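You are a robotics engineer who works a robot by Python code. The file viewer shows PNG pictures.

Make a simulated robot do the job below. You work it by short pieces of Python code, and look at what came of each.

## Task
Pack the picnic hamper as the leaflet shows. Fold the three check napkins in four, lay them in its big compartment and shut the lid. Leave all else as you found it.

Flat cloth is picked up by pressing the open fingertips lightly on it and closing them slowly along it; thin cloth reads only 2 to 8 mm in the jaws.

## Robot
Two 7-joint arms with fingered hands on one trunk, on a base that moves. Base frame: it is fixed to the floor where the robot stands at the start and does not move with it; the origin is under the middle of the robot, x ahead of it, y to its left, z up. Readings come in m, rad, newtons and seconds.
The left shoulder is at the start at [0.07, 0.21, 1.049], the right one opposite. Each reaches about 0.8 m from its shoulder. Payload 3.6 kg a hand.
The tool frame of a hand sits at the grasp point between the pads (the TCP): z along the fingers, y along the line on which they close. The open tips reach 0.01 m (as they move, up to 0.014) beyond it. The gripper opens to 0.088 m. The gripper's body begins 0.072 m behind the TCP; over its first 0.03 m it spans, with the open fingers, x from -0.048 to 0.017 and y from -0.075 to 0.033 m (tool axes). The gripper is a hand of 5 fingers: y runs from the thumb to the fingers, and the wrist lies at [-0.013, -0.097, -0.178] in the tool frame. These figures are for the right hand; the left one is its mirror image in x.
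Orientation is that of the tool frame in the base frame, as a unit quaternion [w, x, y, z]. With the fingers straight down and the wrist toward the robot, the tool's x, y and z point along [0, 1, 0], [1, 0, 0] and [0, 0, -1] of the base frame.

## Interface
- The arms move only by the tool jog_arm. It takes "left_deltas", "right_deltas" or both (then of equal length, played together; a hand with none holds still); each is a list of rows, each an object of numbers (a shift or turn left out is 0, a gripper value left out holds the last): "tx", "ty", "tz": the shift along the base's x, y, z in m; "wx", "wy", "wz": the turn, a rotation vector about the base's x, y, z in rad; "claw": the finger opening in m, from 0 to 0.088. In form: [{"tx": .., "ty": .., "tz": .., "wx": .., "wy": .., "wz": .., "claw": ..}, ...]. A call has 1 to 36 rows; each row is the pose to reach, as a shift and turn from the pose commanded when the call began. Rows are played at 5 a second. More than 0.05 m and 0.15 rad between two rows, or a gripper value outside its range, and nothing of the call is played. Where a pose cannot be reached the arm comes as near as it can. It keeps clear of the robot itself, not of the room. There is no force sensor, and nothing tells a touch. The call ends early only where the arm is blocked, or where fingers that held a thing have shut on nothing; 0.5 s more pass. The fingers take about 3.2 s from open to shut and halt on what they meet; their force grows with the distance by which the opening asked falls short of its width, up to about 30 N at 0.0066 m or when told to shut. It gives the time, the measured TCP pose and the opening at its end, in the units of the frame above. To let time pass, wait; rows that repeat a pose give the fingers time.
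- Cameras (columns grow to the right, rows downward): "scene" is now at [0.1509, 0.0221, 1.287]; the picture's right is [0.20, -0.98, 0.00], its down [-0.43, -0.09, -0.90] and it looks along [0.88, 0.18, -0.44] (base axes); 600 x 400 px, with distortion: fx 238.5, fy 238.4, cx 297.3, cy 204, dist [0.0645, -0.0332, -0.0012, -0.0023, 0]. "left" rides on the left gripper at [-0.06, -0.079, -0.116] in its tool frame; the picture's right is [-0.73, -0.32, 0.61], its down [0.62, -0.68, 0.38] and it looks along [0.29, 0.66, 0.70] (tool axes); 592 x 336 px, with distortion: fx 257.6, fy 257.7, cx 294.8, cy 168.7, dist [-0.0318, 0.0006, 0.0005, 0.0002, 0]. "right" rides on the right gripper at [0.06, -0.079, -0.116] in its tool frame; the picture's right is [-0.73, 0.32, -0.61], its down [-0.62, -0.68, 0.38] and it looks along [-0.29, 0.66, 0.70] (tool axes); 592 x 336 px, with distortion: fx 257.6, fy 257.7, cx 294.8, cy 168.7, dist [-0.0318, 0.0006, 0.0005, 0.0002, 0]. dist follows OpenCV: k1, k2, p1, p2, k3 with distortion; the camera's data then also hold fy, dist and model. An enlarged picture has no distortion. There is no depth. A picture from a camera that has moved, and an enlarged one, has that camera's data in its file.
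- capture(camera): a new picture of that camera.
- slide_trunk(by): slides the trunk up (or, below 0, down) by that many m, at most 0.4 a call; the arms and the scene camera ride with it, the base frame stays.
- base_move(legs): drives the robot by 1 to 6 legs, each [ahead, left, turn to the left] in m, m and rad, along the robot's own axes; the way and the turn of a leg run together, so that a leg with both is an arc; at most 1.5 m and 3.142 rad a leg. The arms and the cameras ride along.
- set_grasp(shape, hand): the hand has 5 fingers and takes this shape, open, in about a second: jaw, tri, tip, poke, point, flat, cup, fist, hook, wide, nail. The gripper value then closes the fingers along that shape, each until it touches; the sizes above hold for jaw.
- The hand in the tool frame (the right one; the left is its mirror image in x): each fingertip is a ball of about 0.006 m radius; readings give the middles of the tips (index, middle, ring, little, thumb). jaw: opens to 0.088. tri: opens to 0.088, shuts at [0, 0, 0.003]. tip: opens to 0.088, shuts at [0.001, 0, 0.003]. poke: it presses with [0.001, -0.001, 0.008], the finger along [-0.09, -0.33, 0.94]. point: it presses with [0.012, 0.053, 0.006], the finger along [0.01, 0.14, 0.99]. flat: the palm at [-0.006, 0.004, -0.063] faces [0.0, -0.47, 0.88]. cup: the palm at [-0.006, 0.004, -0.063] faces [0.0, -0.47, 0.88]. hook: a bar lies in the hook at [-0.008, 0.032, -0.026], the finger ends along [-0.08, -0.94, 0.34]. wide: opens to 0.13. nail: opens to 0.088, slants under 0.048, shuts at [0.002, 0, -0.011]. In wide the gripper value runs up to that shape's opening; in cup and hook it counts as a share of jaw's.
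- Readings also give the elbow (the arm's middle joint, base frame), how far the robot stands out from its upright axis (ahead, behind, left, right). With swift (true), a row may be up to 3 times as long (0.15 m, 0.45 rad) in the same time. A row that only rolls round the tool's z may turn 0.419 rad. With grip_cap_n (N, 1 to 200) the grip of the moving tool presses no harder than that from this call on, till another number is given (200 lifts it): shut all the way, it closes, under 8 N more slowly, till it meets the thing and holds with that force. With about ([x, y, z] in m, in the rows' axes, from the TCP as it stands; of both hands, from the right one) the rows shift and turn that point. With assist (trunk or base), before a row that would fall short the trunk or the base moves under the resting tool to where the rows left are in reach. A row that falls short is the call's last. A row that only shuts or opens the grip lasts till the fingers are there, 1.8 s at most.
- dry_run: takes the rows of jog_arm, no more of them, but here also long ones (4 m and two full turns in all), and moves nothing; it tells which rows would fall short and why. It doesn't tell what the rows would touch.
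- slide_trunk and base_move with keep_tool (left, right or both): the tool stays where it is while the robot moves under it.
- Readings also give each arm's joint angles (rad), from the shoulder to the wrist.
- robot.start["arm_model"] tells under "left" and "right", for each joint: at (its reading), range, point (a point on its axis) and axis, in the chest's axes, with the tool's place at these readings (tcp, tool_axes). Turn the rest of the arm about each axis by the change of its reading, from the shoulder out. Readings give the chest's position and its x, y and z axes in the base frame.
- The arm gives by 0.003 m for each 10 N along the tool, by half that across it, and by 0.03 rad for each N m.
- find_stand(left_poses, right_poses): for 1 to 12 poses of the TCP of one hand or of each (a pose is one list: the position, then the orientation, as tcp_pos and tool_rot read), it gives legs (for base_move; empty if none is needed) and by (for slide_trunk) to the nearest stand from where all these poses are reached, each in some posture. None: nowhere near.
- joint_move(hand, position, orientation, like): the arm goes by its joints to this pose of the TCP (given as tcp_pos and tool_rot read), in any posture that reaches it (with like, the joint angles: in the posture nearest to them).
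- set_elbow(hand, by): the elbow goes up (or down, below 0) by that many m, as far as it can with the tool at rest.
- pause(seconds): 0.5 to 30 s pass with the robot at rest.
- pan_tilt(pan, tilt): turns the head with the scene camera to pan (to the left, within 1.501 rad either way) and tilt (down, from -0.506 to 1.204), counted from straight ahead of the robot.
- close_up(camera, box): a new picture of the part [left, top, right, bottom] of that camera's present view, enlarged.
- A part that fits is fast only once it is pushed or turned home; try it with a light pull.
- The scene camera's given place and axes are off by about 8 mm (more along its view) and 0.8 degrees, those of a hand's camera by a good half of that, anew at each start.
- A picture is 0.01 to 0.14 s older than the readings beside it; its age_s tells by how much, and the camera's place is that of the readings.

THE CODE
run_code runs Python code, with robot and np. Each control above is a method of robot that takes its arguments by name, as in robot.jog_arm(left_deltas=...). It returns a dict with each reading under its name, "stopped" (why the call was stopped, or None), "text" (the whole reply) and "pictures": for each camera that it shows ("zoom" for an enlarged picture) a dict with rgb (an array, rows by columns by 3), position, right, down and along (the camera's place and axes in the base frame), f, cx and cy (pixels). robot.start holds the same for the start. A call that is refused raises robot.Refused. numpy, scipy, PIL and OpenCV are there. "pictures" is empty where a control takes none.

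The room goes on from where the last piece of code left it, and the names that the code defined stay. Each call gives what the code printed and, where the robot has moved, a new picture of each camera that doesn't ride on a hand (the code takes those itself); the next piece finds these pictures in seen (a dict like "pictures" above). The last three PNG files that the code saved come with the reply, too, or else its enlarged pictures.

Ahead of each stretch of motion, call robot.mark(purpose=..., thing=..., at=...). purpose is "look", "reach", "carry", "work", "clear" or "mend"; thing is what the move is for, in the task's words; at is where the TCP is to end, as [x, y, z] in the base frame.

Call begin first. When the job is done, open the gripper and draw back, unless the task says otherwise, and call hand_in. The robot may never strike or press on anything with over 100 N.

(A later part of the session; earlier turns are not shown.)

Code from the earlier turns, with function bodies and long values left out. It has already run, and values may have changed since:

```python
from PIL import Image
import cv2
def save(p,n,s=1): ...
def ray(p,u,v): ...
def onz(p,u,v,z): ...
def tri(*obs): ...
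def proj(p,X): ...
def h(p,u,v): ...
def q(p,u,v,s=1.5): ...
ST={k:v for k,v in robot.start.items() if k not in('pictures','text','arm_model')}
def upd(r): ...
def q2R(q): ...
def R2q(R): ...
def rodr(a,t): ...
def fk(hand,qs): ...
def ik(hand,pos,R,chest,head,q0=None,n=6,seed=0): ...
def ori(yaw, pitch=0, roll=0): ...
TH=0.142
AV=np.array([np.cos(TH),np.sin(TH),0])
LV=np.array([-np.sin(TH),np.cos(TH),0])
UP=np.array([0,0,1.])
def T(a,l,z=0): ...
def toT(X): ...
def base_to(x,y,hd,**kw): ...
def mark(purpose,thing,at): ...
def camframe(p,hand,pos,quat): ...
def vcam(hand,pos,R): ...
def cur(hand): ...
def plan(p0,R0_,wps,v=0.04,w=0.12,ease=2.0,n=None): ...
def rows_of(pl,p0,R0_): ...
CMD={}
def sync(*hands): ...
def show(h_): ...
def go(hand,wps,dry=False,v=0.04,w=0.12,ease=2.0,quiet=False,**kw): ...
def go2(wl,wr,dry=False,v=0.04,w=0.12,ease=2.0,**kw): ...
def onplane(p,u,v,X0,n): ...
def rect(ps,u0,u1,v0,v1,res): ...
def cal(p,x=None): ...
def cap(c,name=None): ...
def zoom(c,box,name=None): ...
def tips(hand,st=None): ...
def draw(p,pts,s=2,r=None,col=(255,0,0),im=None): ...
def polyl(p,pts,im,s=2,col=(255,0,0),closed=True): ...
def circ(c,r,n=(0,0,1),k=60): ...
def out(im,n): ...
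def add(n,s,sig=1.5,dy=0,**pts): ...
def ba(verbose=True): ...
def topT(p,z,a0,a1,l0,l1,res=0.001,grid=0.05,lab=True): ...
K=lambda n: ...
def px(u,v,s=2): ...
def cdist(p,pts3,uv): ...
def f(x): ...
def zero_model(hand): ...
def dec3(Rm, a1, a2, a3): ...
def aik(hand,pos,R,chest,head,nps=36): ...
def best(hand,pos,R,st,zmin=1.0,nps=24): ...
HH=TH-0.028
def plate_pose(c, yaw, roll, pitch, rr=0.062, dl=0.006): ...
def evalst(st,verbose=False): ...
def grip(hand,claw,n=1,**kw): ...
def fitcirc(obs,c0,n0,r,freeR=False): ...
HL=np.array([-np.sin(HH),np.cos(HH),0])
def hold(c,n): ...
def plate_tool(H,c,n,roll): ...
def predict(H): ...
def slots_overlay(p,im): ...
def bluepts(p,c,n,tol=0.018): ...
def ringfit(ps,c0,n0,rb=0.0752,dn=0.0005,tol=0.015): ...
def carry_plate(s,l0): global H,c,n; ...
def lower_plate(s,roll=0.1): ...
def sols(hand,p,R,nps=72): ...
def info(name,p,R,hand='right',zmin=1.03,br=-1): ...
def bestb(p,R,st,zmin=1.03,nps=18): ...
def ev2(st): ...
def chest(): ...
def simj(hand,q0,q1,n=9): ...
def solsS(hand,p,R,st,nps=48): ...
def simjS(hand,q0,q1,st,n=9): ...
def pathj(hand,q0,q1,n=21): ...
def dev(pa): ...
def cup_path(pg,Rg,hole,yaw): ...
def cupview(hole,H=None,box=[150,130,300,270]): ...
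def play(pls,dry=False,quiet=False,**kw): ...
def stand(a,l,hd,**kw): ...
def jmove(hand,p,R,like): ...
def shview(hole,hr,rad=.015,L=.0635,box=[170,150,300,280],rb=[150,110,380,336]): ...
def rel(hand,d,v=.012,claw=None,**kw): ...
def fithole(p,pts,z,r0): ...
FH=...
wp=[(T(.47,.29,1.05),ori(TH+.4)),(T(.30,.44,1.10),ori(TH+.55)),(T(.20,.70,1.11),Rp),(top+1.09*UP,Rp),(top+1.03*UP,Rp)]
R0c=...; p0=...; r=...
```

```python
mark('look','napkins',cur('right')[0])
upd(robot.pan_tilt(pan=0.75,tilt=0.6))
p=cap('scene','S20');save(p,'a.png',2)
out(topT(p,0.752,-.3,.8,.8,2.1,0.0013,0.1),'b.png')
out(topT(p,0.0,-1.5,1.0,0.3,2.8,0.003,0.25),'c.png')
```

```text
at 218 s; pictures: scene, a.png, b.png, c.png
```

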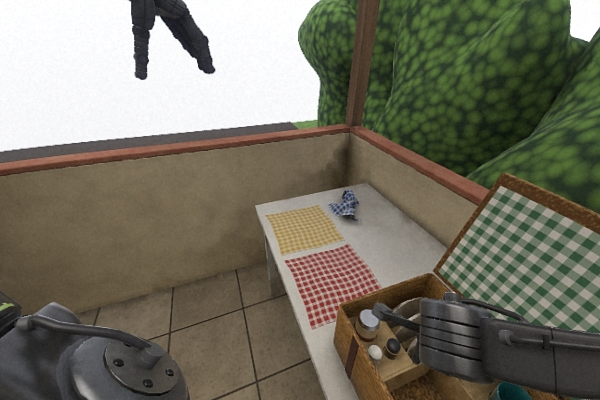

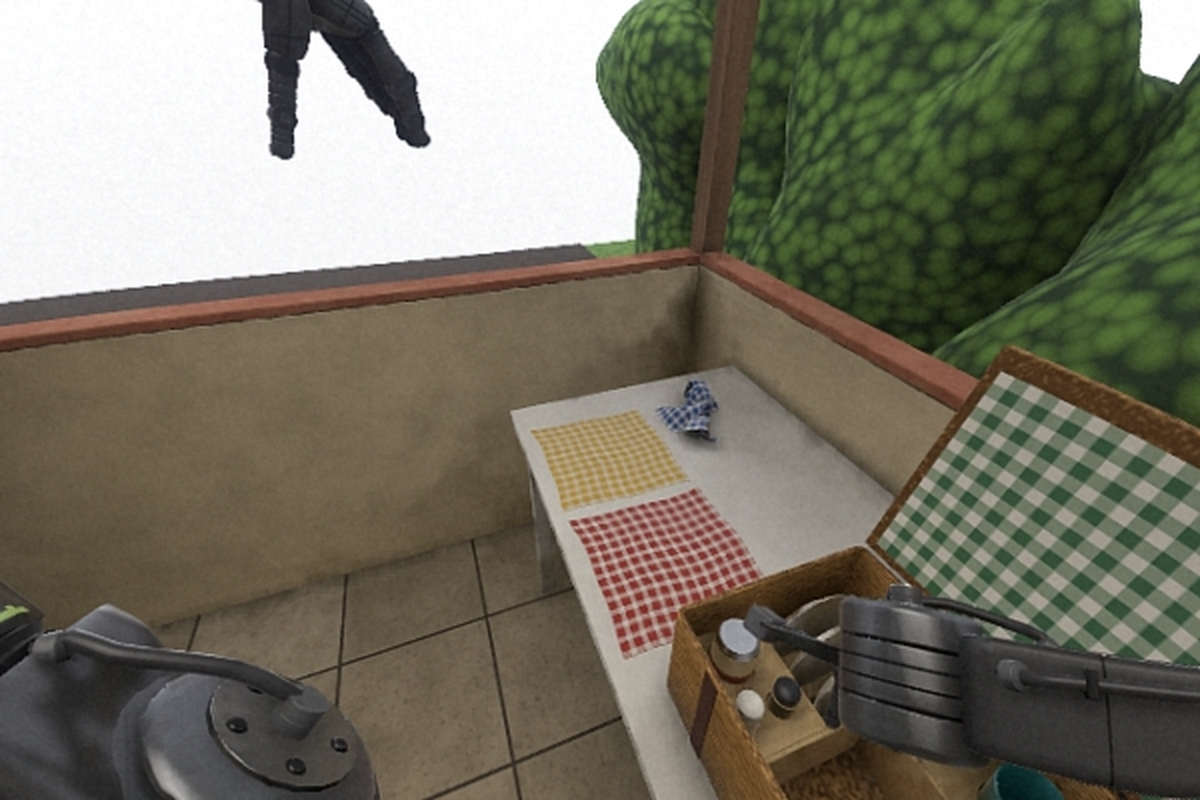

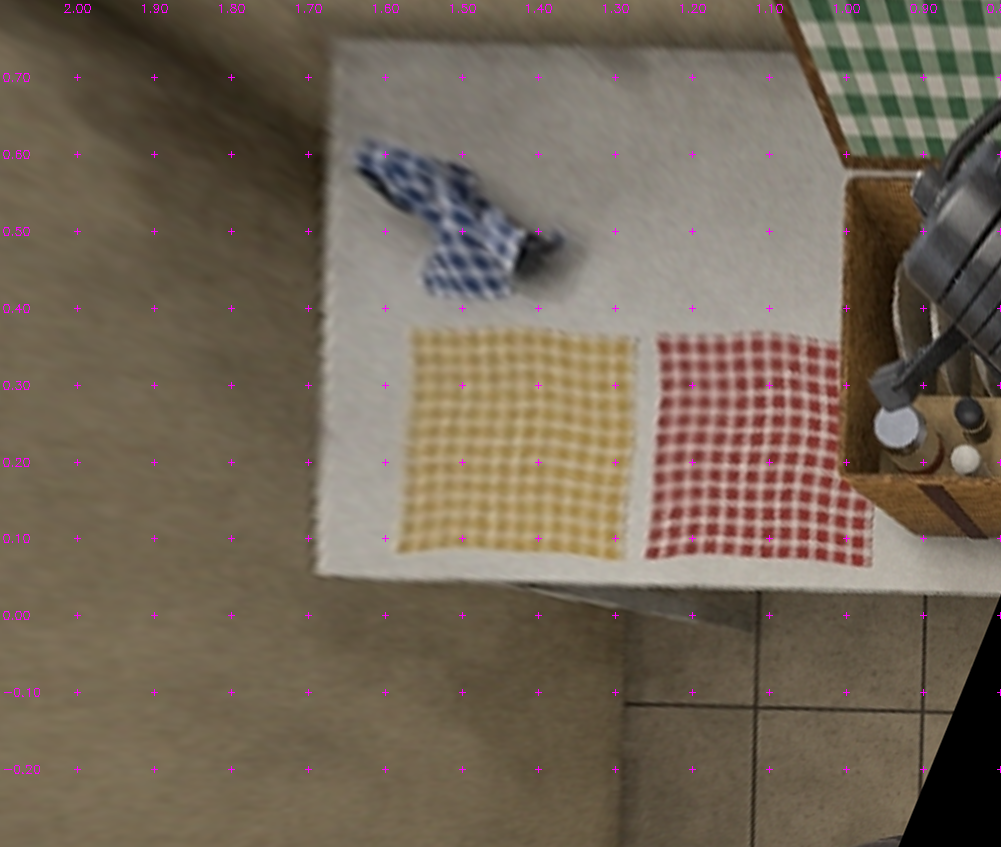

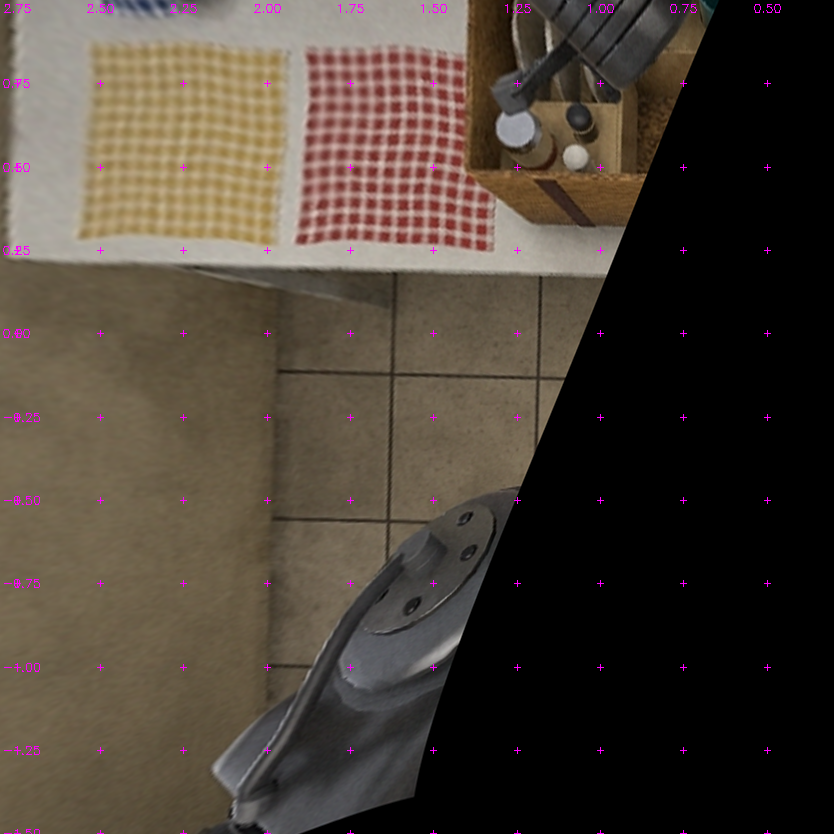

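```python
mark('reach','napkins',T(.11,1.26,1.04))
stand(-.33,1.22,-.024);upd(robot.pan_tilt(pan=0.1,tilt=0.9));show('right');show('left')
p=cap('scene','S21');save(p,'a.png',2)
pr=cap('right','R21');pl=cap('left','L21')
Image.fromarray(np.vstack([pl['rgb'],pr['rgb']])).resize((1184,1344),Image.LANCZOS).save('c.png')
```

```text
base None [0.1722, 1.0214, 0.13] [-0.3359  1.2313]
right T [0.1019 1.2807 1.0418] err mm [ 0.1 -0.7  0. ] rot 0.0 gap 0.0615 q [1.798, 0.155, -1.932, 2.0, 1.0, -1.374, 1.962] elbow [0.03 0.99 1.33]
left T [-0.0194  1.7011  1.4461] err mm [ 0.2 -1.1  0.5] rot 0.0 gap 0.0877 q [0.548, 2.489, -0.253, 1.522, 2.531, -1.363, -0.234] elbow [-0.36  1.63  1.49]
at 225 s; pictures: scene, a.png, c.png
```

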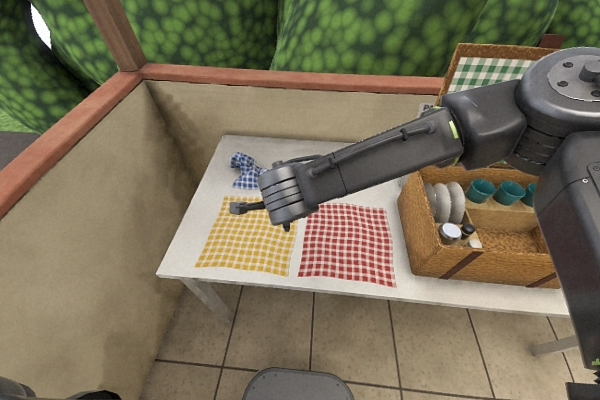

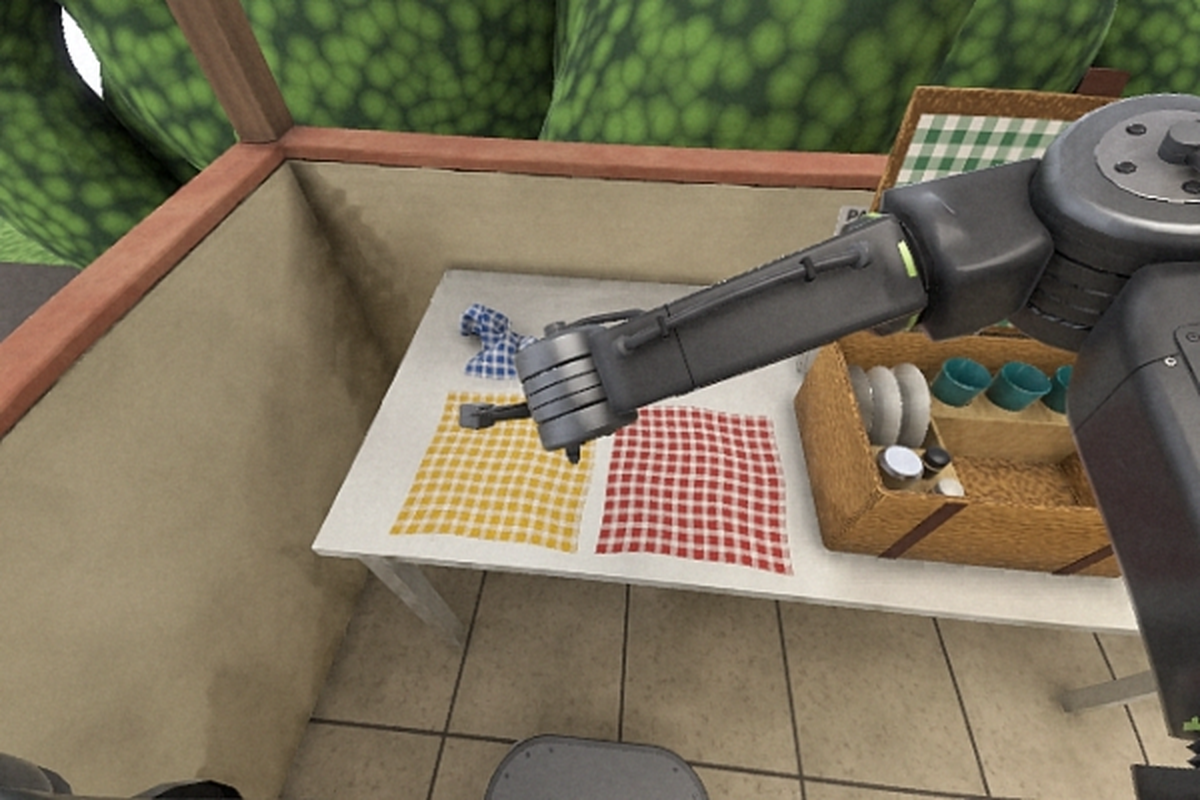

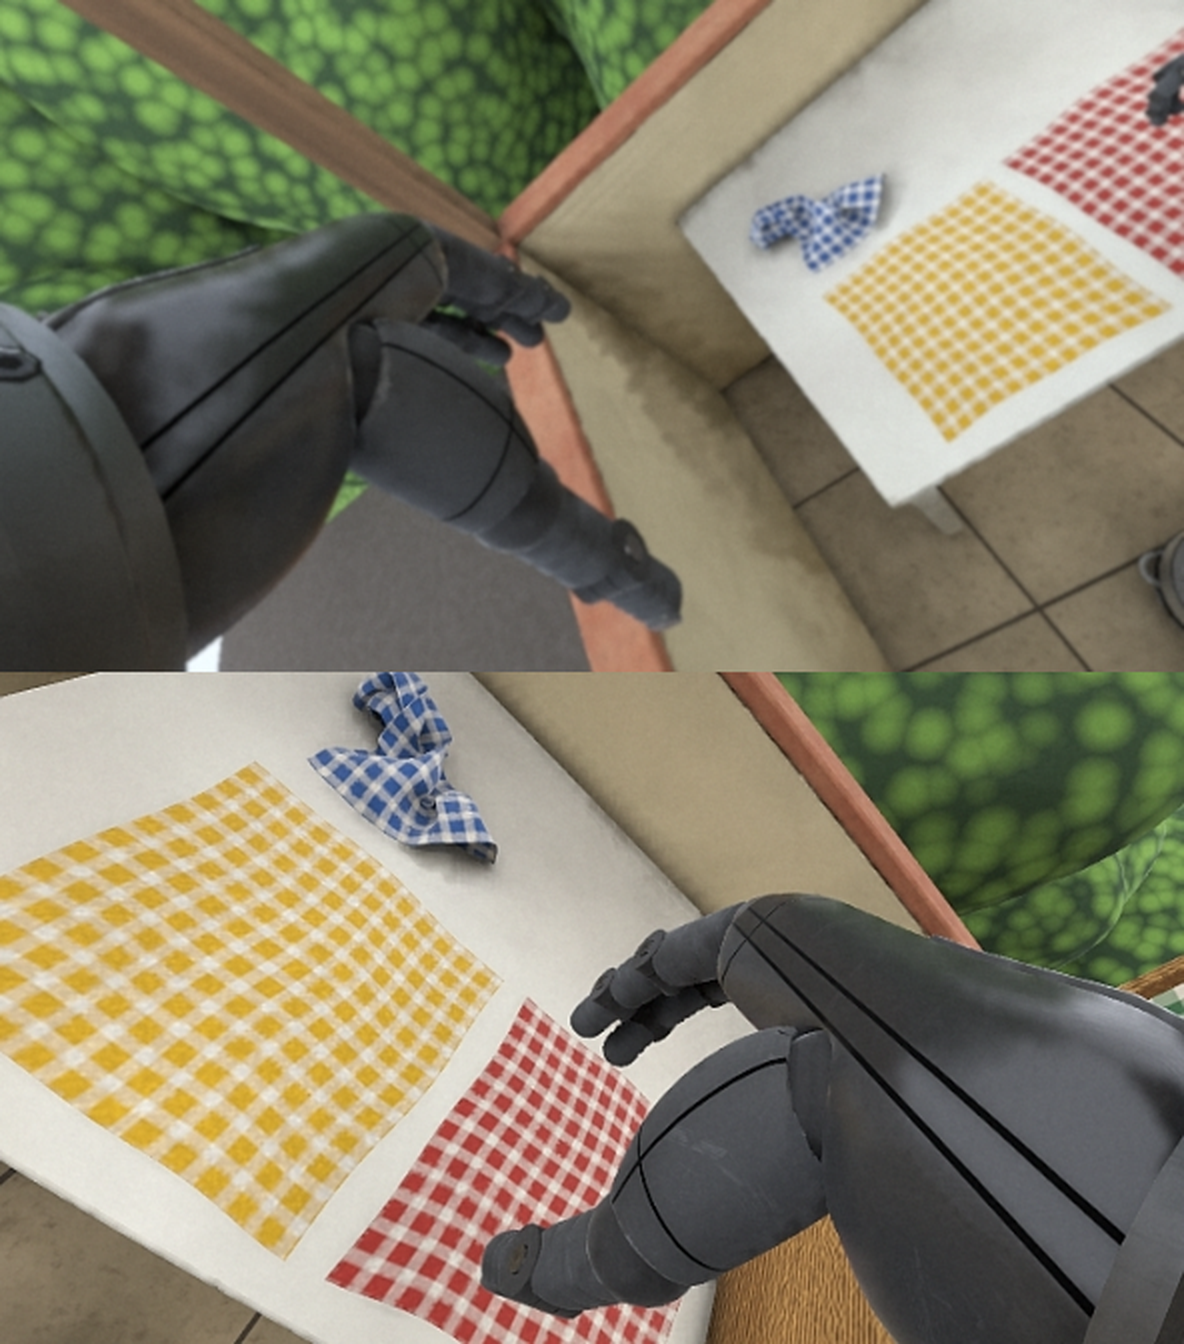

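```python
a=zoom('scene',[185,185,410,300],'S21a');b=zoom('right',[140,0,270,110],'R21b');c_=zoom('left',[365,70,455,145],'L21b')
save(a,'a.png',2);save(b,'b.png',2)
t1=topT([K('S21'),a],0.752,0,.42,.92,1.64,0.0007,0.05);t2=topT([K('R21')],0.752,0,.42,.92,1.64,0.0007,0.05)
out(np.vstack([t1,t2]),'c.png')
print('yel NR',toT(tri(h(K('R21'),287,1259-672),h(K('S21'),574,553),h(K('L21'),1172,307))[0]))
print('yel FL',toT(tri(h(K('R21'),253,762-672),h(K('S21'),449,392),h(K('L21'),823,298))[0]))
print('yel FR',toT(tri(h(K('R21'),502,982-672),h(K('L21'),984,178))[0]))
print('red NL',toT(tri(h(K('R21'),325,1281-672),h(K('S21'),595,553))[0]))
print('red FL',toT(tri(h(K('R21'),528,997-672),h(K('L21'),1003,162))[0]))
print('tab NL',toT(tri(h(K('S21'),312,547),h(K('L21'),892,503),h(K('S20'),511,411))[0]))
print('wall corner rail',toT(tri(h(K('S21'),285,158),h(K('L21'),520,243),h(K('S20'),700,263))[0]))
```

```text
yel NR [0.0752 1.2893 0.7607]
yel FL [0.3741 1.5608 0.7561]
yel FR [0.3713 1.2698 0.7476]
red NL [0.0744 1.2597 0.7631]
red FL [0.3662 1.2421 0.7608]
tab NL [0.0595 1.6811 0.7569]
wall corner rail [0.7556 1.92   0.9946]
at 225 s; pictures: a.png, b.png, c.png
```

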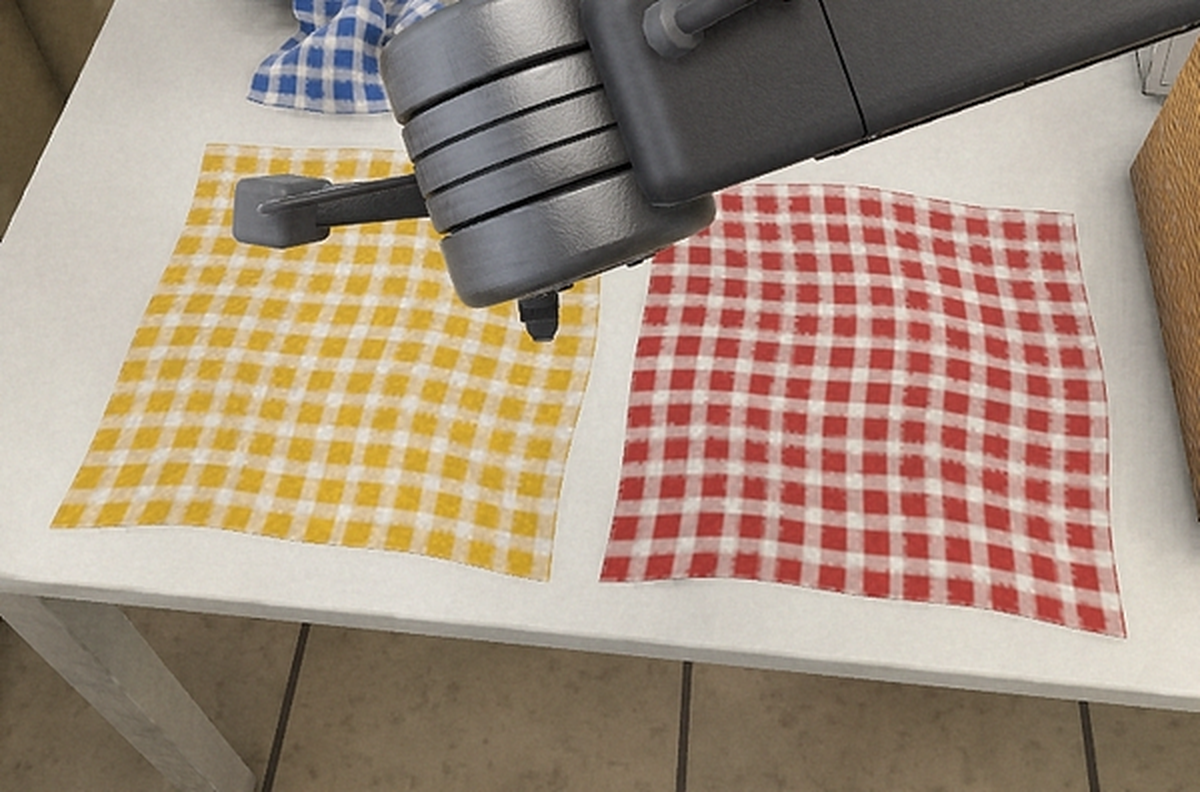

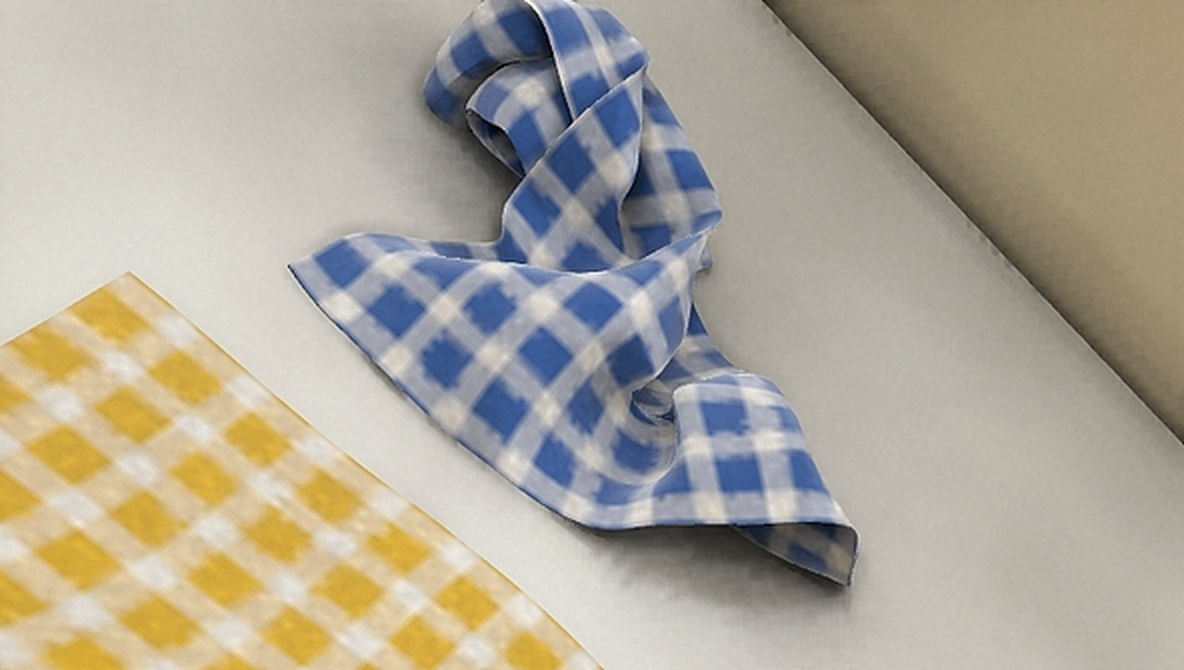

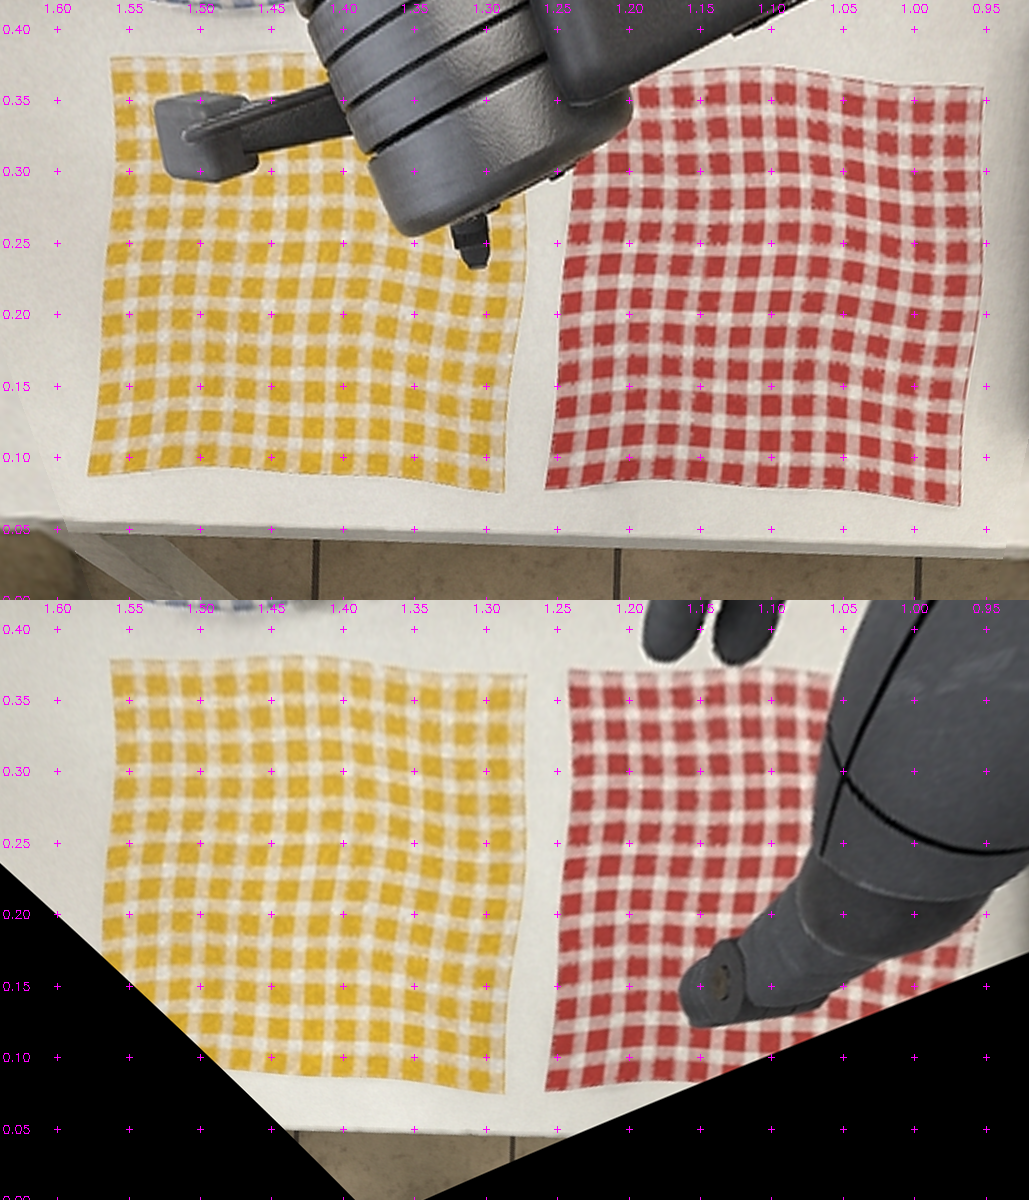

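```python
NY=TH-.03
st=(-.30,1.32,-.024,1.14)
for hand,l,y in(('right',1.30,.15),('left',1.535,-.15)):
    for nm,p_,R_ in(('pinch',T(.35,l,.76),ori(NY+y)),('mid',T(.22,l+.006,.90),ori(NY+y,.3)),('end',T(.085,l+.012,.775),ori(NY+y,.6))):
        o=[x for x in solsS(hand,p_,R_,st,24)]
        o=[x for x in o if x[1][1]<1.6 and x[1][5]<0 and x[1][4]>-.5]
        o.sort(key=lambda x:x[2][2])
        print(hand,nm)
        for x in o[::max(1,len(o)//5)]: print('   ',round(x[0],2),x[1].round(2),toT(x[2]).round(2))
```

```text
right pinch
    0.17 [ 0.7  -0.23 -0.27  0.95 -0.14 -1.06  0.24] [-0.02  1.18  0.93]
    0.28 [ 0.75 -0.13 -0.5   0.95  0.02 -1.07  0.38] [-0.01  1.15  0.94]
    0.39 [ 0.9   0.05 -0.96  0.95  0.34 -1.02  0.66] [0.02 1.11 0.96]
    0.51 [ 1.12  0.13 -1.45  0.95  0.66 -0.91  0.92] [0.04 1.09 1.01]
    0.5 [ 1.35  0.1  -1.95  0.95  0.96 -0.73  1.15] [0.06 1.1  1.06]
    0.14 [ 1.54 -0.04 -2.43  0.95  1.28 -0.51  1.34] [0.07 1.13 1.11]
right mid
    0.04 [ 0.21 -0.33 -0.39  2.01 -0.39 -1.37  0.08] [-0.15  1.21  0.87]
    0.05 [ 1.43  0.46 -1.75  2.01  0.39 -1.37  1.63] [0.05 0.99 1.09]
    0.14 [ 1.66  0.39 -2.    2.01  0.47 -1.27  1.84] [0.05 1.01 1.15]
    0.25 [ 1.85  0.28 -2.21  2.01  0.53 -1.16  2.05] [0.06 1.04 1.21]
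    0.17 [ 2.02  0.14 -2.39  2.01  0.57 -1.05  2.27] [0.05 1.08 1.25]
    0.02 [ 2.15 -0.03 -2.55  2.01  0.57 -0.92  2.49] [0.03 1.13 1.29]
right end
left pinch
    0.25 [ 0.58  0.09  0.03  1.21  0.21 -1.16 -0.23] [-0.03  1.55  0.9 ]
    0.29 [ 0.59  0.24 -0.19  1.21  0.35 -1.12 -0.07] [-0.03  1.59  0.91]
    0.36 [ 0.64  0.38 -0.42  1.21  0.49 -1.06  0.09] [-0.03  1.62  0.92]
    0.44 [ 0.72  0.5  -0.68  1.21  0.63 -0.98  0.24] [-0.02  1.65  0.95]
    0.65 [ 1.01  0.66 -1.27  1.21  0.87 -0.77  0.52] [0.   1.69 1.01]
    0.63 [ 1.37  0.65 -1.94  1.21  1.07 -0.52  0.81] [0.03 1.68 1.08]
    0.04 [ 1.64  0.47 -2.52  1.21  1.17 -0.24  1.16] [0.06 1.64 1.14]
left mid
    0.03 [ 0.17  0.33  0.03  2.19  0.39 -1.38  0.06] [-0.15  1.63  0.86]
    0.13 [ 0.18  0.56 -0.11  2.19  0.45 -1.29  0.28] [-0.15  1.69  0.89]
    0.23 [ 0.24  0.78 -0.27  2.19  0.48 -1.18  0.51] [-0.14  1.74  0.93]
    0.32 [ 0.37  0.99 -0.51  2.19  0.49 -1.07  0.74] [-0.13  1.77  0.98]
    0.32 [ 0.69  1.17 -0.92  2.19  0.47 -0.96  0.99] [-0.12  1.8   1.04]
    0.32 [ 1.3   1.24 -1.63  2.19  0.41 -0.86  1.26] [-0.1   1.8   1.11]
    0.27 [ 1.88  1.15 -2.29  2.19  0.31 -0.77  1.57] [-0.07  1.79  1.17]
left end
    0.22 [-0.55 -0.18  0.35  2.24  0.93 -0.68 -0.96] [-0.36  1.49  0.87]
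    0.01 [-0.45 -0.39  0.51  2.24  0.97 -0.88 -1.15] [-0.33  1.43  0.87]
    0.27 [-0.62  0.04  0.23  2.24  0.8  -0.5  -0.68] [-0.38  1.55  0.87]
    0.27 [-0.66  0.27  0.11  2.24  0.47 -0.35 -0.21] [-0.38  1.62  0.89]
    0.27 [-0.67  0.5  -0.01  2.24 -0.13 -0.31  0.54] [-0.37  1.68  0.91]
at 225 s; pictures: none, as the robot has not moved
```

```python
YC=dict(NL=T(.087,1.579),NR=T(.075,1.287),FL=T(.380,1.562),FR=T(.368,1.272))
mark('reach','yellow napkin',T(.34,1.30,.76))
stand(-.26,1.32,-.024);upd(robot.slide_trunk(by=-0.11));upd(robot.set_grasp(shape='jaw',hand='right'));upd(robot.pan_tilt(pan=0.15,tilt=0.9));sync()
show('right');show('left')
pL=T(.342,1.538,.83);RL=ori(NY-.1);pR=T(.332,1.298,.83);RR=ori(NY+.1)
for x in sols('left',pL,RL,36):
    if x[1][5]<0 and x[1][4]>0 and x[0]>.35:
        pa=pathj('left',ST['left_joint angles'],x[1]);print(round(x[0],2),x[1].round(2),'l',pa[:,:,1].min().round(2),pa[:,:,1].max().round(2),'minz',pa[:,:5,2].min().round(3),'dev',dev(pa).round(3),'el',pa[-1,5].round(2))
r=go('left',[(T(.2,1.62,1.05),ori(NY-.05)),(pL,RL,.045)],dry=True)
```

```text
base None [0.2312, 1.1161, 0.117] [-0.2641  1.3167]
right T [0.178  1.3621 0.9317] err mm [0. 0. 0.] rot 0.0 gap 0.0813 q [1.799, 0.154, -1.934, 2.0, 1.0, -1.372, 1.963] elbow [0.1  1.08 1.22]
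left T [0.0611 1.7842 1.3367] err mm [0. 0. 0.] rot 0.0 gap 0.0877 q [0.546, 2.489, -0.253, 1.52, 2.532, -1.365, -0.237] elbow [-0.28  1.72  1.38]
0.69 [ 1.44  0.85 -1.88  1.58  0.89 -0.72  1.01] l 1.49 1.92 minz 0.83 dev 0.227 el [0.04 1.73 1.12]
0.59 [ 1.26  0.87 -1.61  1.58  0.86 -0.82  0.9 ] l 1.49 1.92 minz 0.83 dev 0.223 el [0.03 1.74 1.09]
0.5 [ 1.07  0.86 -1.34  1.58  0.81 -0.91  0.78] l 1.49 1.91 minz 0.83 dev 0.218 el [0.02 1.73 1.06]
0.45 [ 1.61  0.8  -2.12  1.58  0.91 -0.62  1.14] l 1.49 1.93 minz 0.829 dev 0.227 el [0.05 1.72 1.15]
0.41 [ 0.9   0.82 -1.09  1.58  0.75 -1.    0.67] l 1.49 1.9 minz 0.83 dev 0.211 el [0.01 1.73 1.03]
dry 18 rows: left hand would fall short: row 17, 18 (row 17: joint 1, 2 at its end (1 is at the shoulder); short by 0.012 m and 0.0 rad; another posture of the arm reaches the last pose; with assist the robot looks for a place from which the rows are in reach)
left fingertips at the last pose, as now bent (base frame): [[0.848, 1.415, 0.828], [0.849, 1.429, 0.827], [0.849, 1.443, 0.831], [0.846, 1.456, 0.847], [0.749, 1.418, 0.829]]
at 231 s; pictures: scene
```

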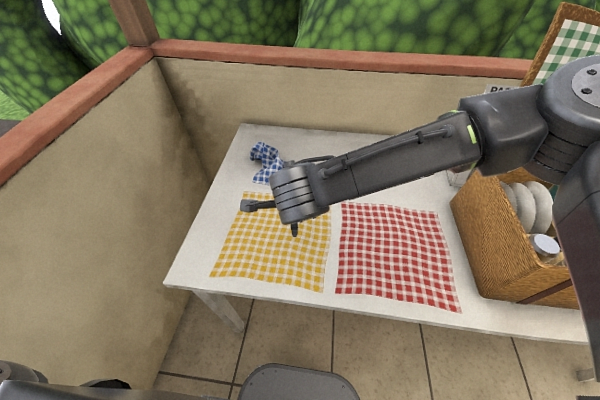

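```python
for via in([T(.08,1.70,1.0),T(.2,1.6,.87)],[T(.1,1.72,.95),T(.22,1.62,.85)],[T(.15,1.7,1.05),T(.25,1.6,.88)],[T(.06,1.68,.92)]):
    r=go('left',[(v_,ori(NY-.1)) for v_ in via]+[(pL,RL,.045),(pL-.07*UP,RL)],dry=True)
r=go('right',[(T(.26,1.31,.89),ori(NY+.15)),(pR,RR,.045),(pR-.07*UP,RR)],dry=True)
```

```text
dry 22 rows: every row is in reach
left fingertips at the last pose, as now bent (base frame): [[0.848, 1.415, 0.758], [0.849, 1.429, 0.757], [0.849, 1.443, 0.761], [0.846, 1.456, 0.777], [0.749, 1.418, 0.759]]
dry 23 rows: every row is in reach
left fingertips at the last pose, as now bent (base frame): [[0.848, 1.415, 0.758], [0.849, 1.429, 0.757], [0.849, 1.443, 0.761], [0.846, 1.456, 0.777], [0.749, 1.418, 0.759]]
dry 21 rows: left hand would fall short: row 18, 19, 20, 21 (row 18: joint 1, 2 at its end (1 is at the shoulder); short by 0.017 m and 0.0 rad; another posture of the arm reaches the last pose; with assist the robot looks for a place from which the rows are in reach)
left fingertips at the last pose, as now bent (base frame): [[0.848, 1.415, 0.758], [0.849, 1.429, 0.757], [0.849, 1.443, 0.761], [0.846, 1.456, 0.777], [0.749, 1.418, 0.759]]
dry 24 rows: every row is in reach
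left fingertips at the last pose, as now bent (base frame): [[0.848, 1.415, 0.758], [0.849, 1.429, 0.757], [0.849, 1.443, 0.761], [0.846, 1.456, 0.777], [0.749, 1.418, 0.759]]
dry 9 rows: every row is in reach
right fingertips at the last pose, as now bent (base frame): [[0.872, 1.198, 0.758], [0.874, 1.184, 0.756], [0.879, 1.171, 0.76], [0.878, 1.157, 0.776], [0.775, 1.172, 0.759]]
at 234 s; pictures: scene
```

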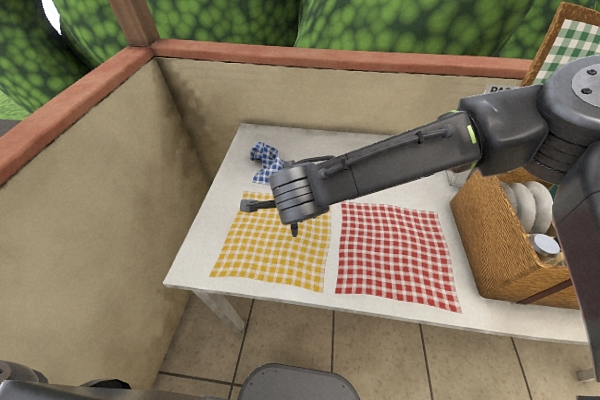

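```python
pL=T(.344,1.537,.782);pR=T(.332,1.298,.782);RL=ori(NY-.05);RR=ori(NY+.05)
wl=[(T(.08,1.70,1.0),ori(NY-.1),.045),(T(.2,1.6,.87),RL),(pL+.03*UP-.02*AV,RL),(pL,RL)]
wr=[(T(.26,1.31,.89),ori(NY+.15),.045),(pR+.03*UP-.01*AV,RR),(pR,RR)]
r=go2(wl,wr,dry=True)
if 'every row' in r['text']:
    r=go2(wl,wr)
def handviews(boxr=[150,110,400,336],boxl=[192,110,442,336],names=('a.png','b.png')):
    for h_,b,fn in(('right',boxr,names[0]),('left',boxl,names[1])):
        p=zoom(h_,b,'Z'+h_);im=draw(p,tips(h_)[[0,1,4]],r=.006);out(im,fn)
handviews()
print(ST['right_fingertips'],ST['left_fingertips'])
```

```text
dry 21 rows: every row is in reach
left fingertips at the last pose, as now bent (base frame): [[0.85, 1.416, 0.78], [0.85, 1.43, 0.779], [0.85, 1.444, 0.783], [0.847, 1.457, 0.799], [0.751, 1.415, 0.781]]
right fingertips at the last pose, as now bent (base frame): [[0.872, 1.195, 0.78], [0.874, 1.182, 0.778], [0.878, 1.168, 0.782], [0.877, 1.155, 0.798], [0.775, 1.174, 0.781]]
left T [0.3434 1.5356 0.7824] err mm [-0.4 -1.5  0.4] rot 0.003 gap 0.0452 q [0.756, 0.731, -0.974, 1.506, 0.607, -0.983, 0.682] elbow [-0.    1.71  0.99]
right T [0.3322 1.2985 0.7814] err mm [ 0.1  0.5 -0.6] rot 0.005 gap 0.0449 q [1.431, 0.192, -2.035, 1.326, 0.782, -0.911, 1.564] elbow [0.1  1.06 1.1 ]
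[[0.0058, 0.0279, 0.0038], [-0.0091, 0.0285, 0.0024], [-0.0236, 0.0292, 0.0006], [-0.035, 0.0307, -0.0094], [0.0007, -0.0289, 0.0027]] [[-0.0049, 0.0274, 0.0028], [0.0086, 0.029, 0.0032], [0.0228, 0.0288, 0.0001], [0.0352, 0.0297, -0.0105], [-0.0001, -0.0287, 0.0033]]
at 242 s; pictures: scene, a.png, b.png
```

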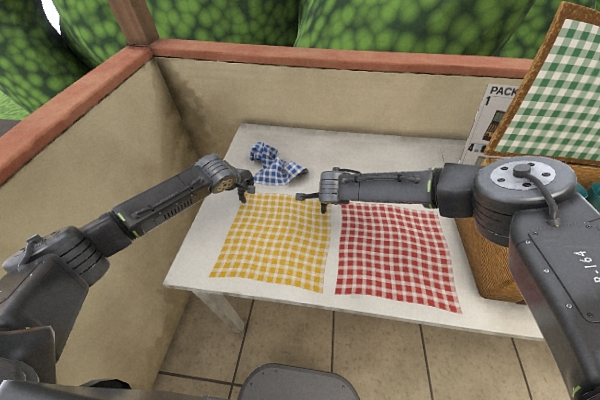

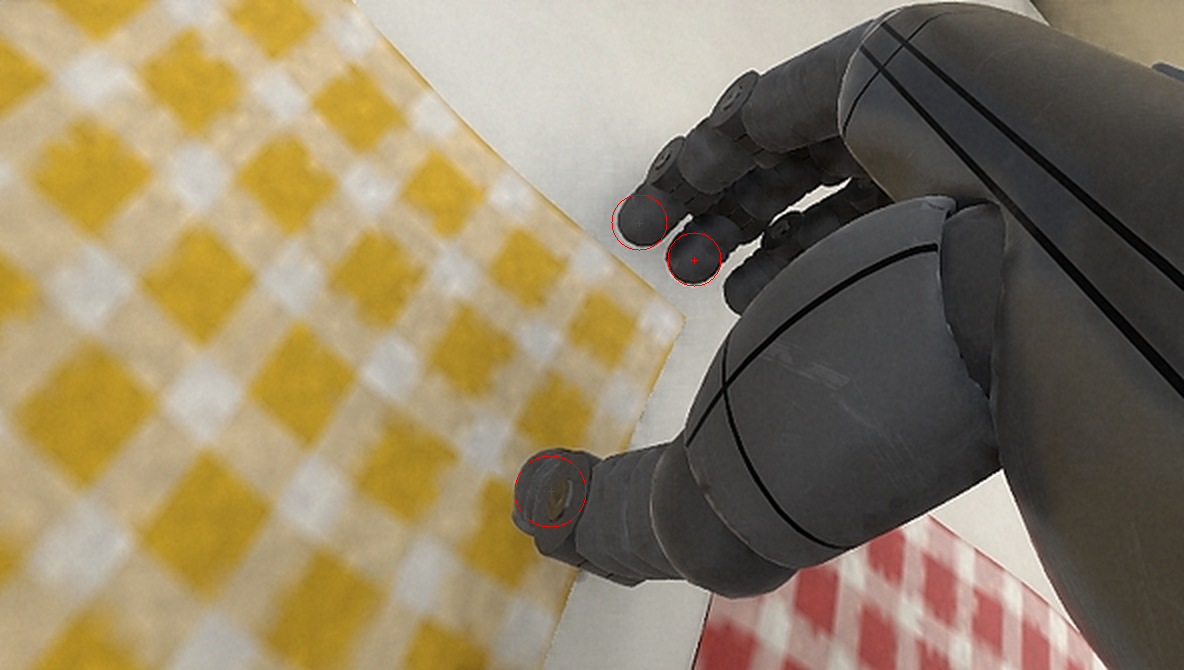

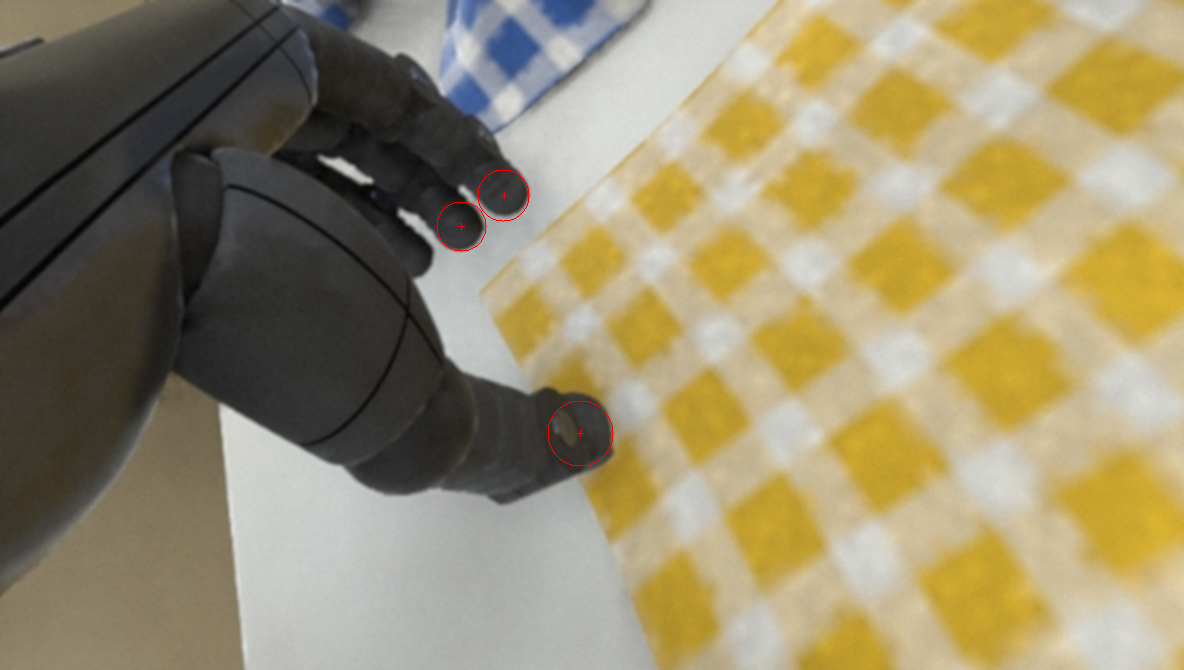

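```python
for nm,obs in(('FR',[(K('Zright'),*px(686,318)),h(K('R21'),502,982-672),h(K('L21'),984,178)]),('FL',[(K('Zleft'),*px(481,292)),h(K('R21'),253,762-672),(K('S21a'),*px(207,143)),(K('R21b'),*px(129,271))])):
    X,e=tri(*obs);print(nm,toT(X),e)
def tipmarks(im,hands,a1,l1,res):
    for h_ in hands:
        for t in tips(h_):
            t=toT(t);cv2.circle(im,(int((l1-t[1])/res),int((a1-t[0])/res)),int(.006/res),(255,0,0),1)
    return im
t1=tipmarks(topT(K('Zright'),.753,.27,.42,1.24,1.40,.0003,.02),['right'],.42,1.40,.0003);t2=tipmarks(topT(K('Zleft'),.753,.27,.42,1.44,1.60,.0003,.02),['left'],.42,1.60,.0003)
out(np.hstack([t2,t1]),'a.png')
```

```text
FR [0.3695 1.2702 0.75  ] [0.0008, 0.0024, 0.0024]
FL [0.3853 1.5664 0.7433] [0.0025, 0.0022, 0.0018, 0.0008]
at 242 s; pictures: a.png
```

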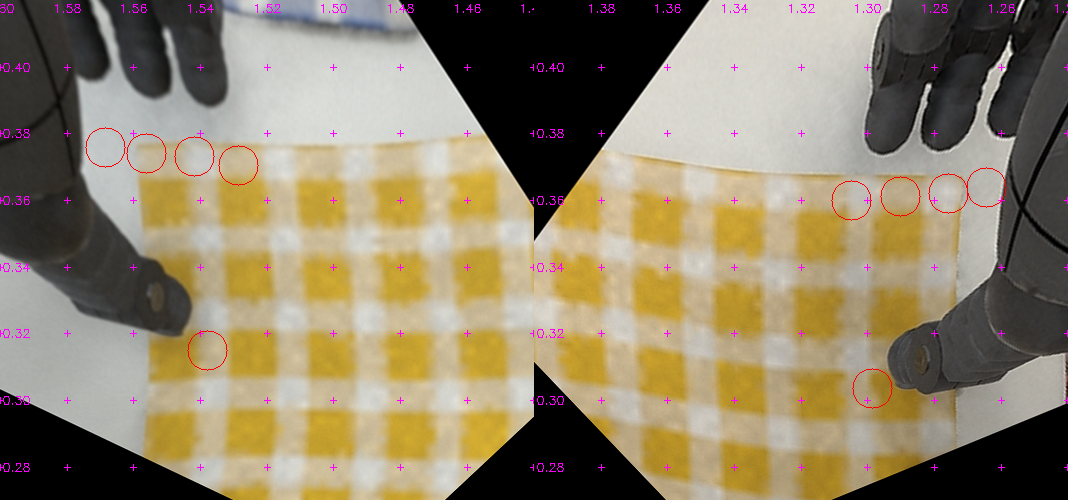

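```python
def rel2(dl,dr,v=.012,claw=None,**kw):
    return go2([(CMD['left'][0]+np.array(dl),CMD['left'][1],claw)],[(CMD['right'][0]+np.array(dr),CMD['right'][1],claw)],v=v,**kw)
def tipz():
    for h_ in('left','right'): print(h_,'tip bottoms',(tips(h_)[:,2]-.006).round(4),np.array(ST[h_+'_fingertips'])[[0,1,4]].tolist())
r=rel2(-.022*UP-.002*AV-.002*LV,-.022*UP,v=.008);tipz()
handviews()
```

```text
left T [0.3411 1.5333 0.7609] err mm [-0.6 -1.9  0.9] rot 0.003 gap 0.0452 q [0.728, 0.707, -0.981, 1.464, 0.576, -0.939, 0.688] elbow [-0.01  1.7   0.98]
right T [0.3322 1.2985 0.7612] err mm [0.1 0.5 1.2] rot 0.005 gap 0.0449 q [1.382, 0.175, -2.039, 1.272, 0.747, -0.883, 1.569] elbow [0.1  1.07 1.09]
left tip bottoms [0.7522 0.7518 0.7549 0.7655 0.7515] [[-0.0049, 0.0274, 0.0028], [0.0086, 0.029, 0.0032], [-0.0001, -0.0287, 0.0033]]
right tip bottoms [0.7512 0.7529 0.7547 0.7648 0.7524] [[0.0048, 0.0278, 0.0041], [-0.0091, 0.0285, 0.0024], [0.0007, -0.0289, 0.0027]]
at 243 s; pictures: scene, a.png, b.png
```

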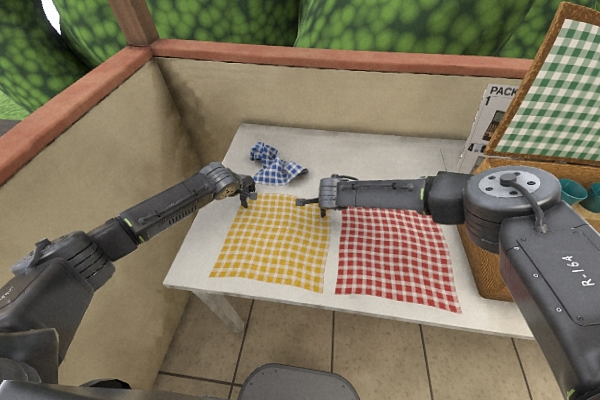

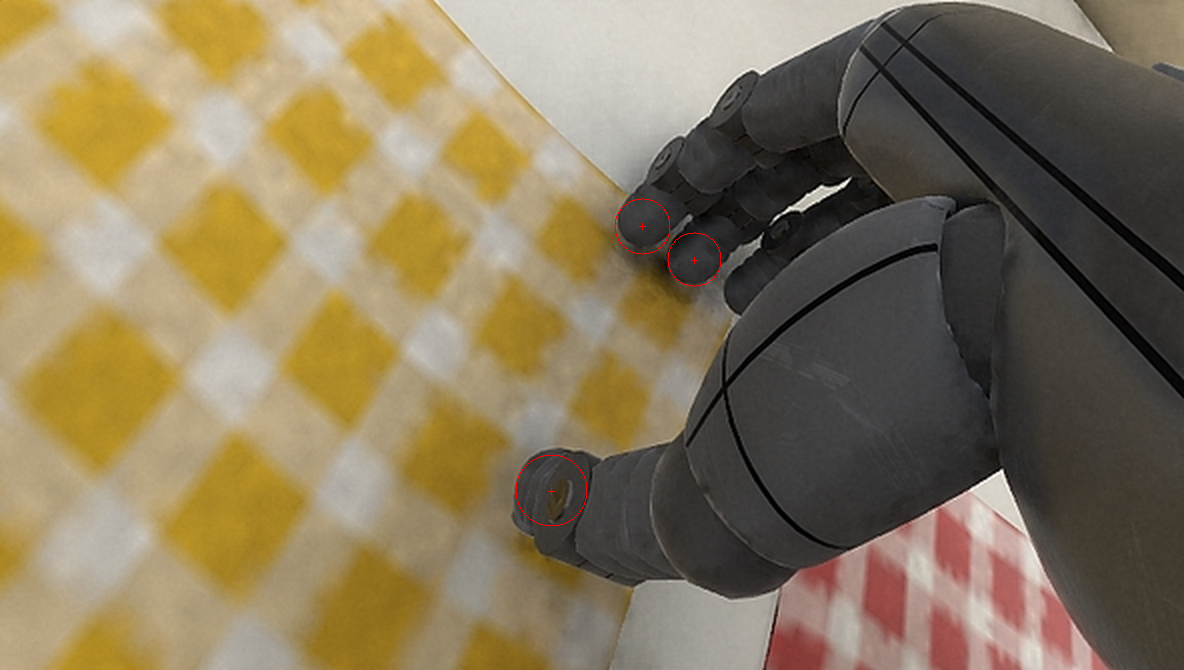

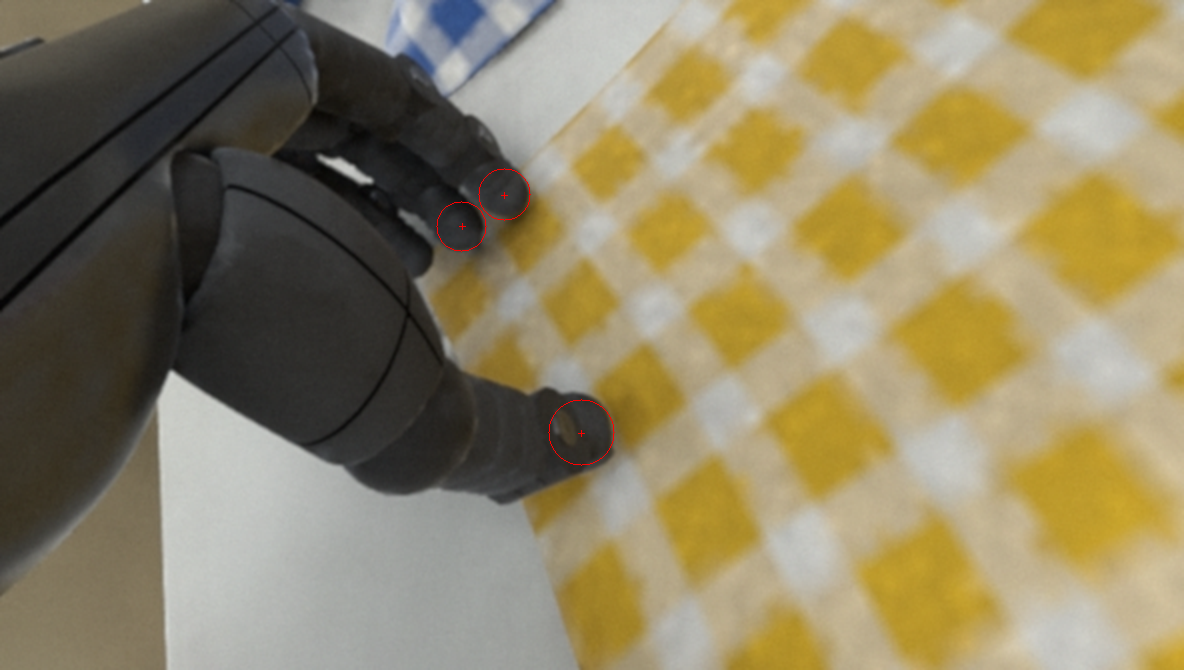

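```python
r=rel2(-.003*UP,-.003*UP,v=.004,ease=0);tipz()
handviews()
```

```text
left T [0.3408 1.5334 0.7601] err mm [-0.9 -1.8  3.1] rot 0.003 gap 0.0452 q [0.726, 0.705, -0.981, 1.456, 0.574, -0.932, 0.684] elbow [-0.01  1.7   0.98]
right T [0.3322 1.2987 0.761 ] err mm [0.1 0.7 4. ] rot 0.007 gap 0.0449 q [1.377, 0.169, -2.039, 1.264, 0.747, -0.881, 1.567] elbow [0.1  1.07 1.09]
left tip bottoms [0.7514 0.751  0.7541 0.7647 0.7507] [[-0.0049, 0.0274, 0.0028], [0.0086, 0.029, 0.0032], [-0.0001, -0.0287, 0.0033]]
right tip bottoms [0.751  0.7528 0.7546 0.7647 0.7521] [[0.0048, 0.0278, 0.0041], [-0.0091, 0.0285, 0.0024], [0.0007, -0.0289, 0.0027]]
at 244 s; pictures: scene, a.png, b.png
```

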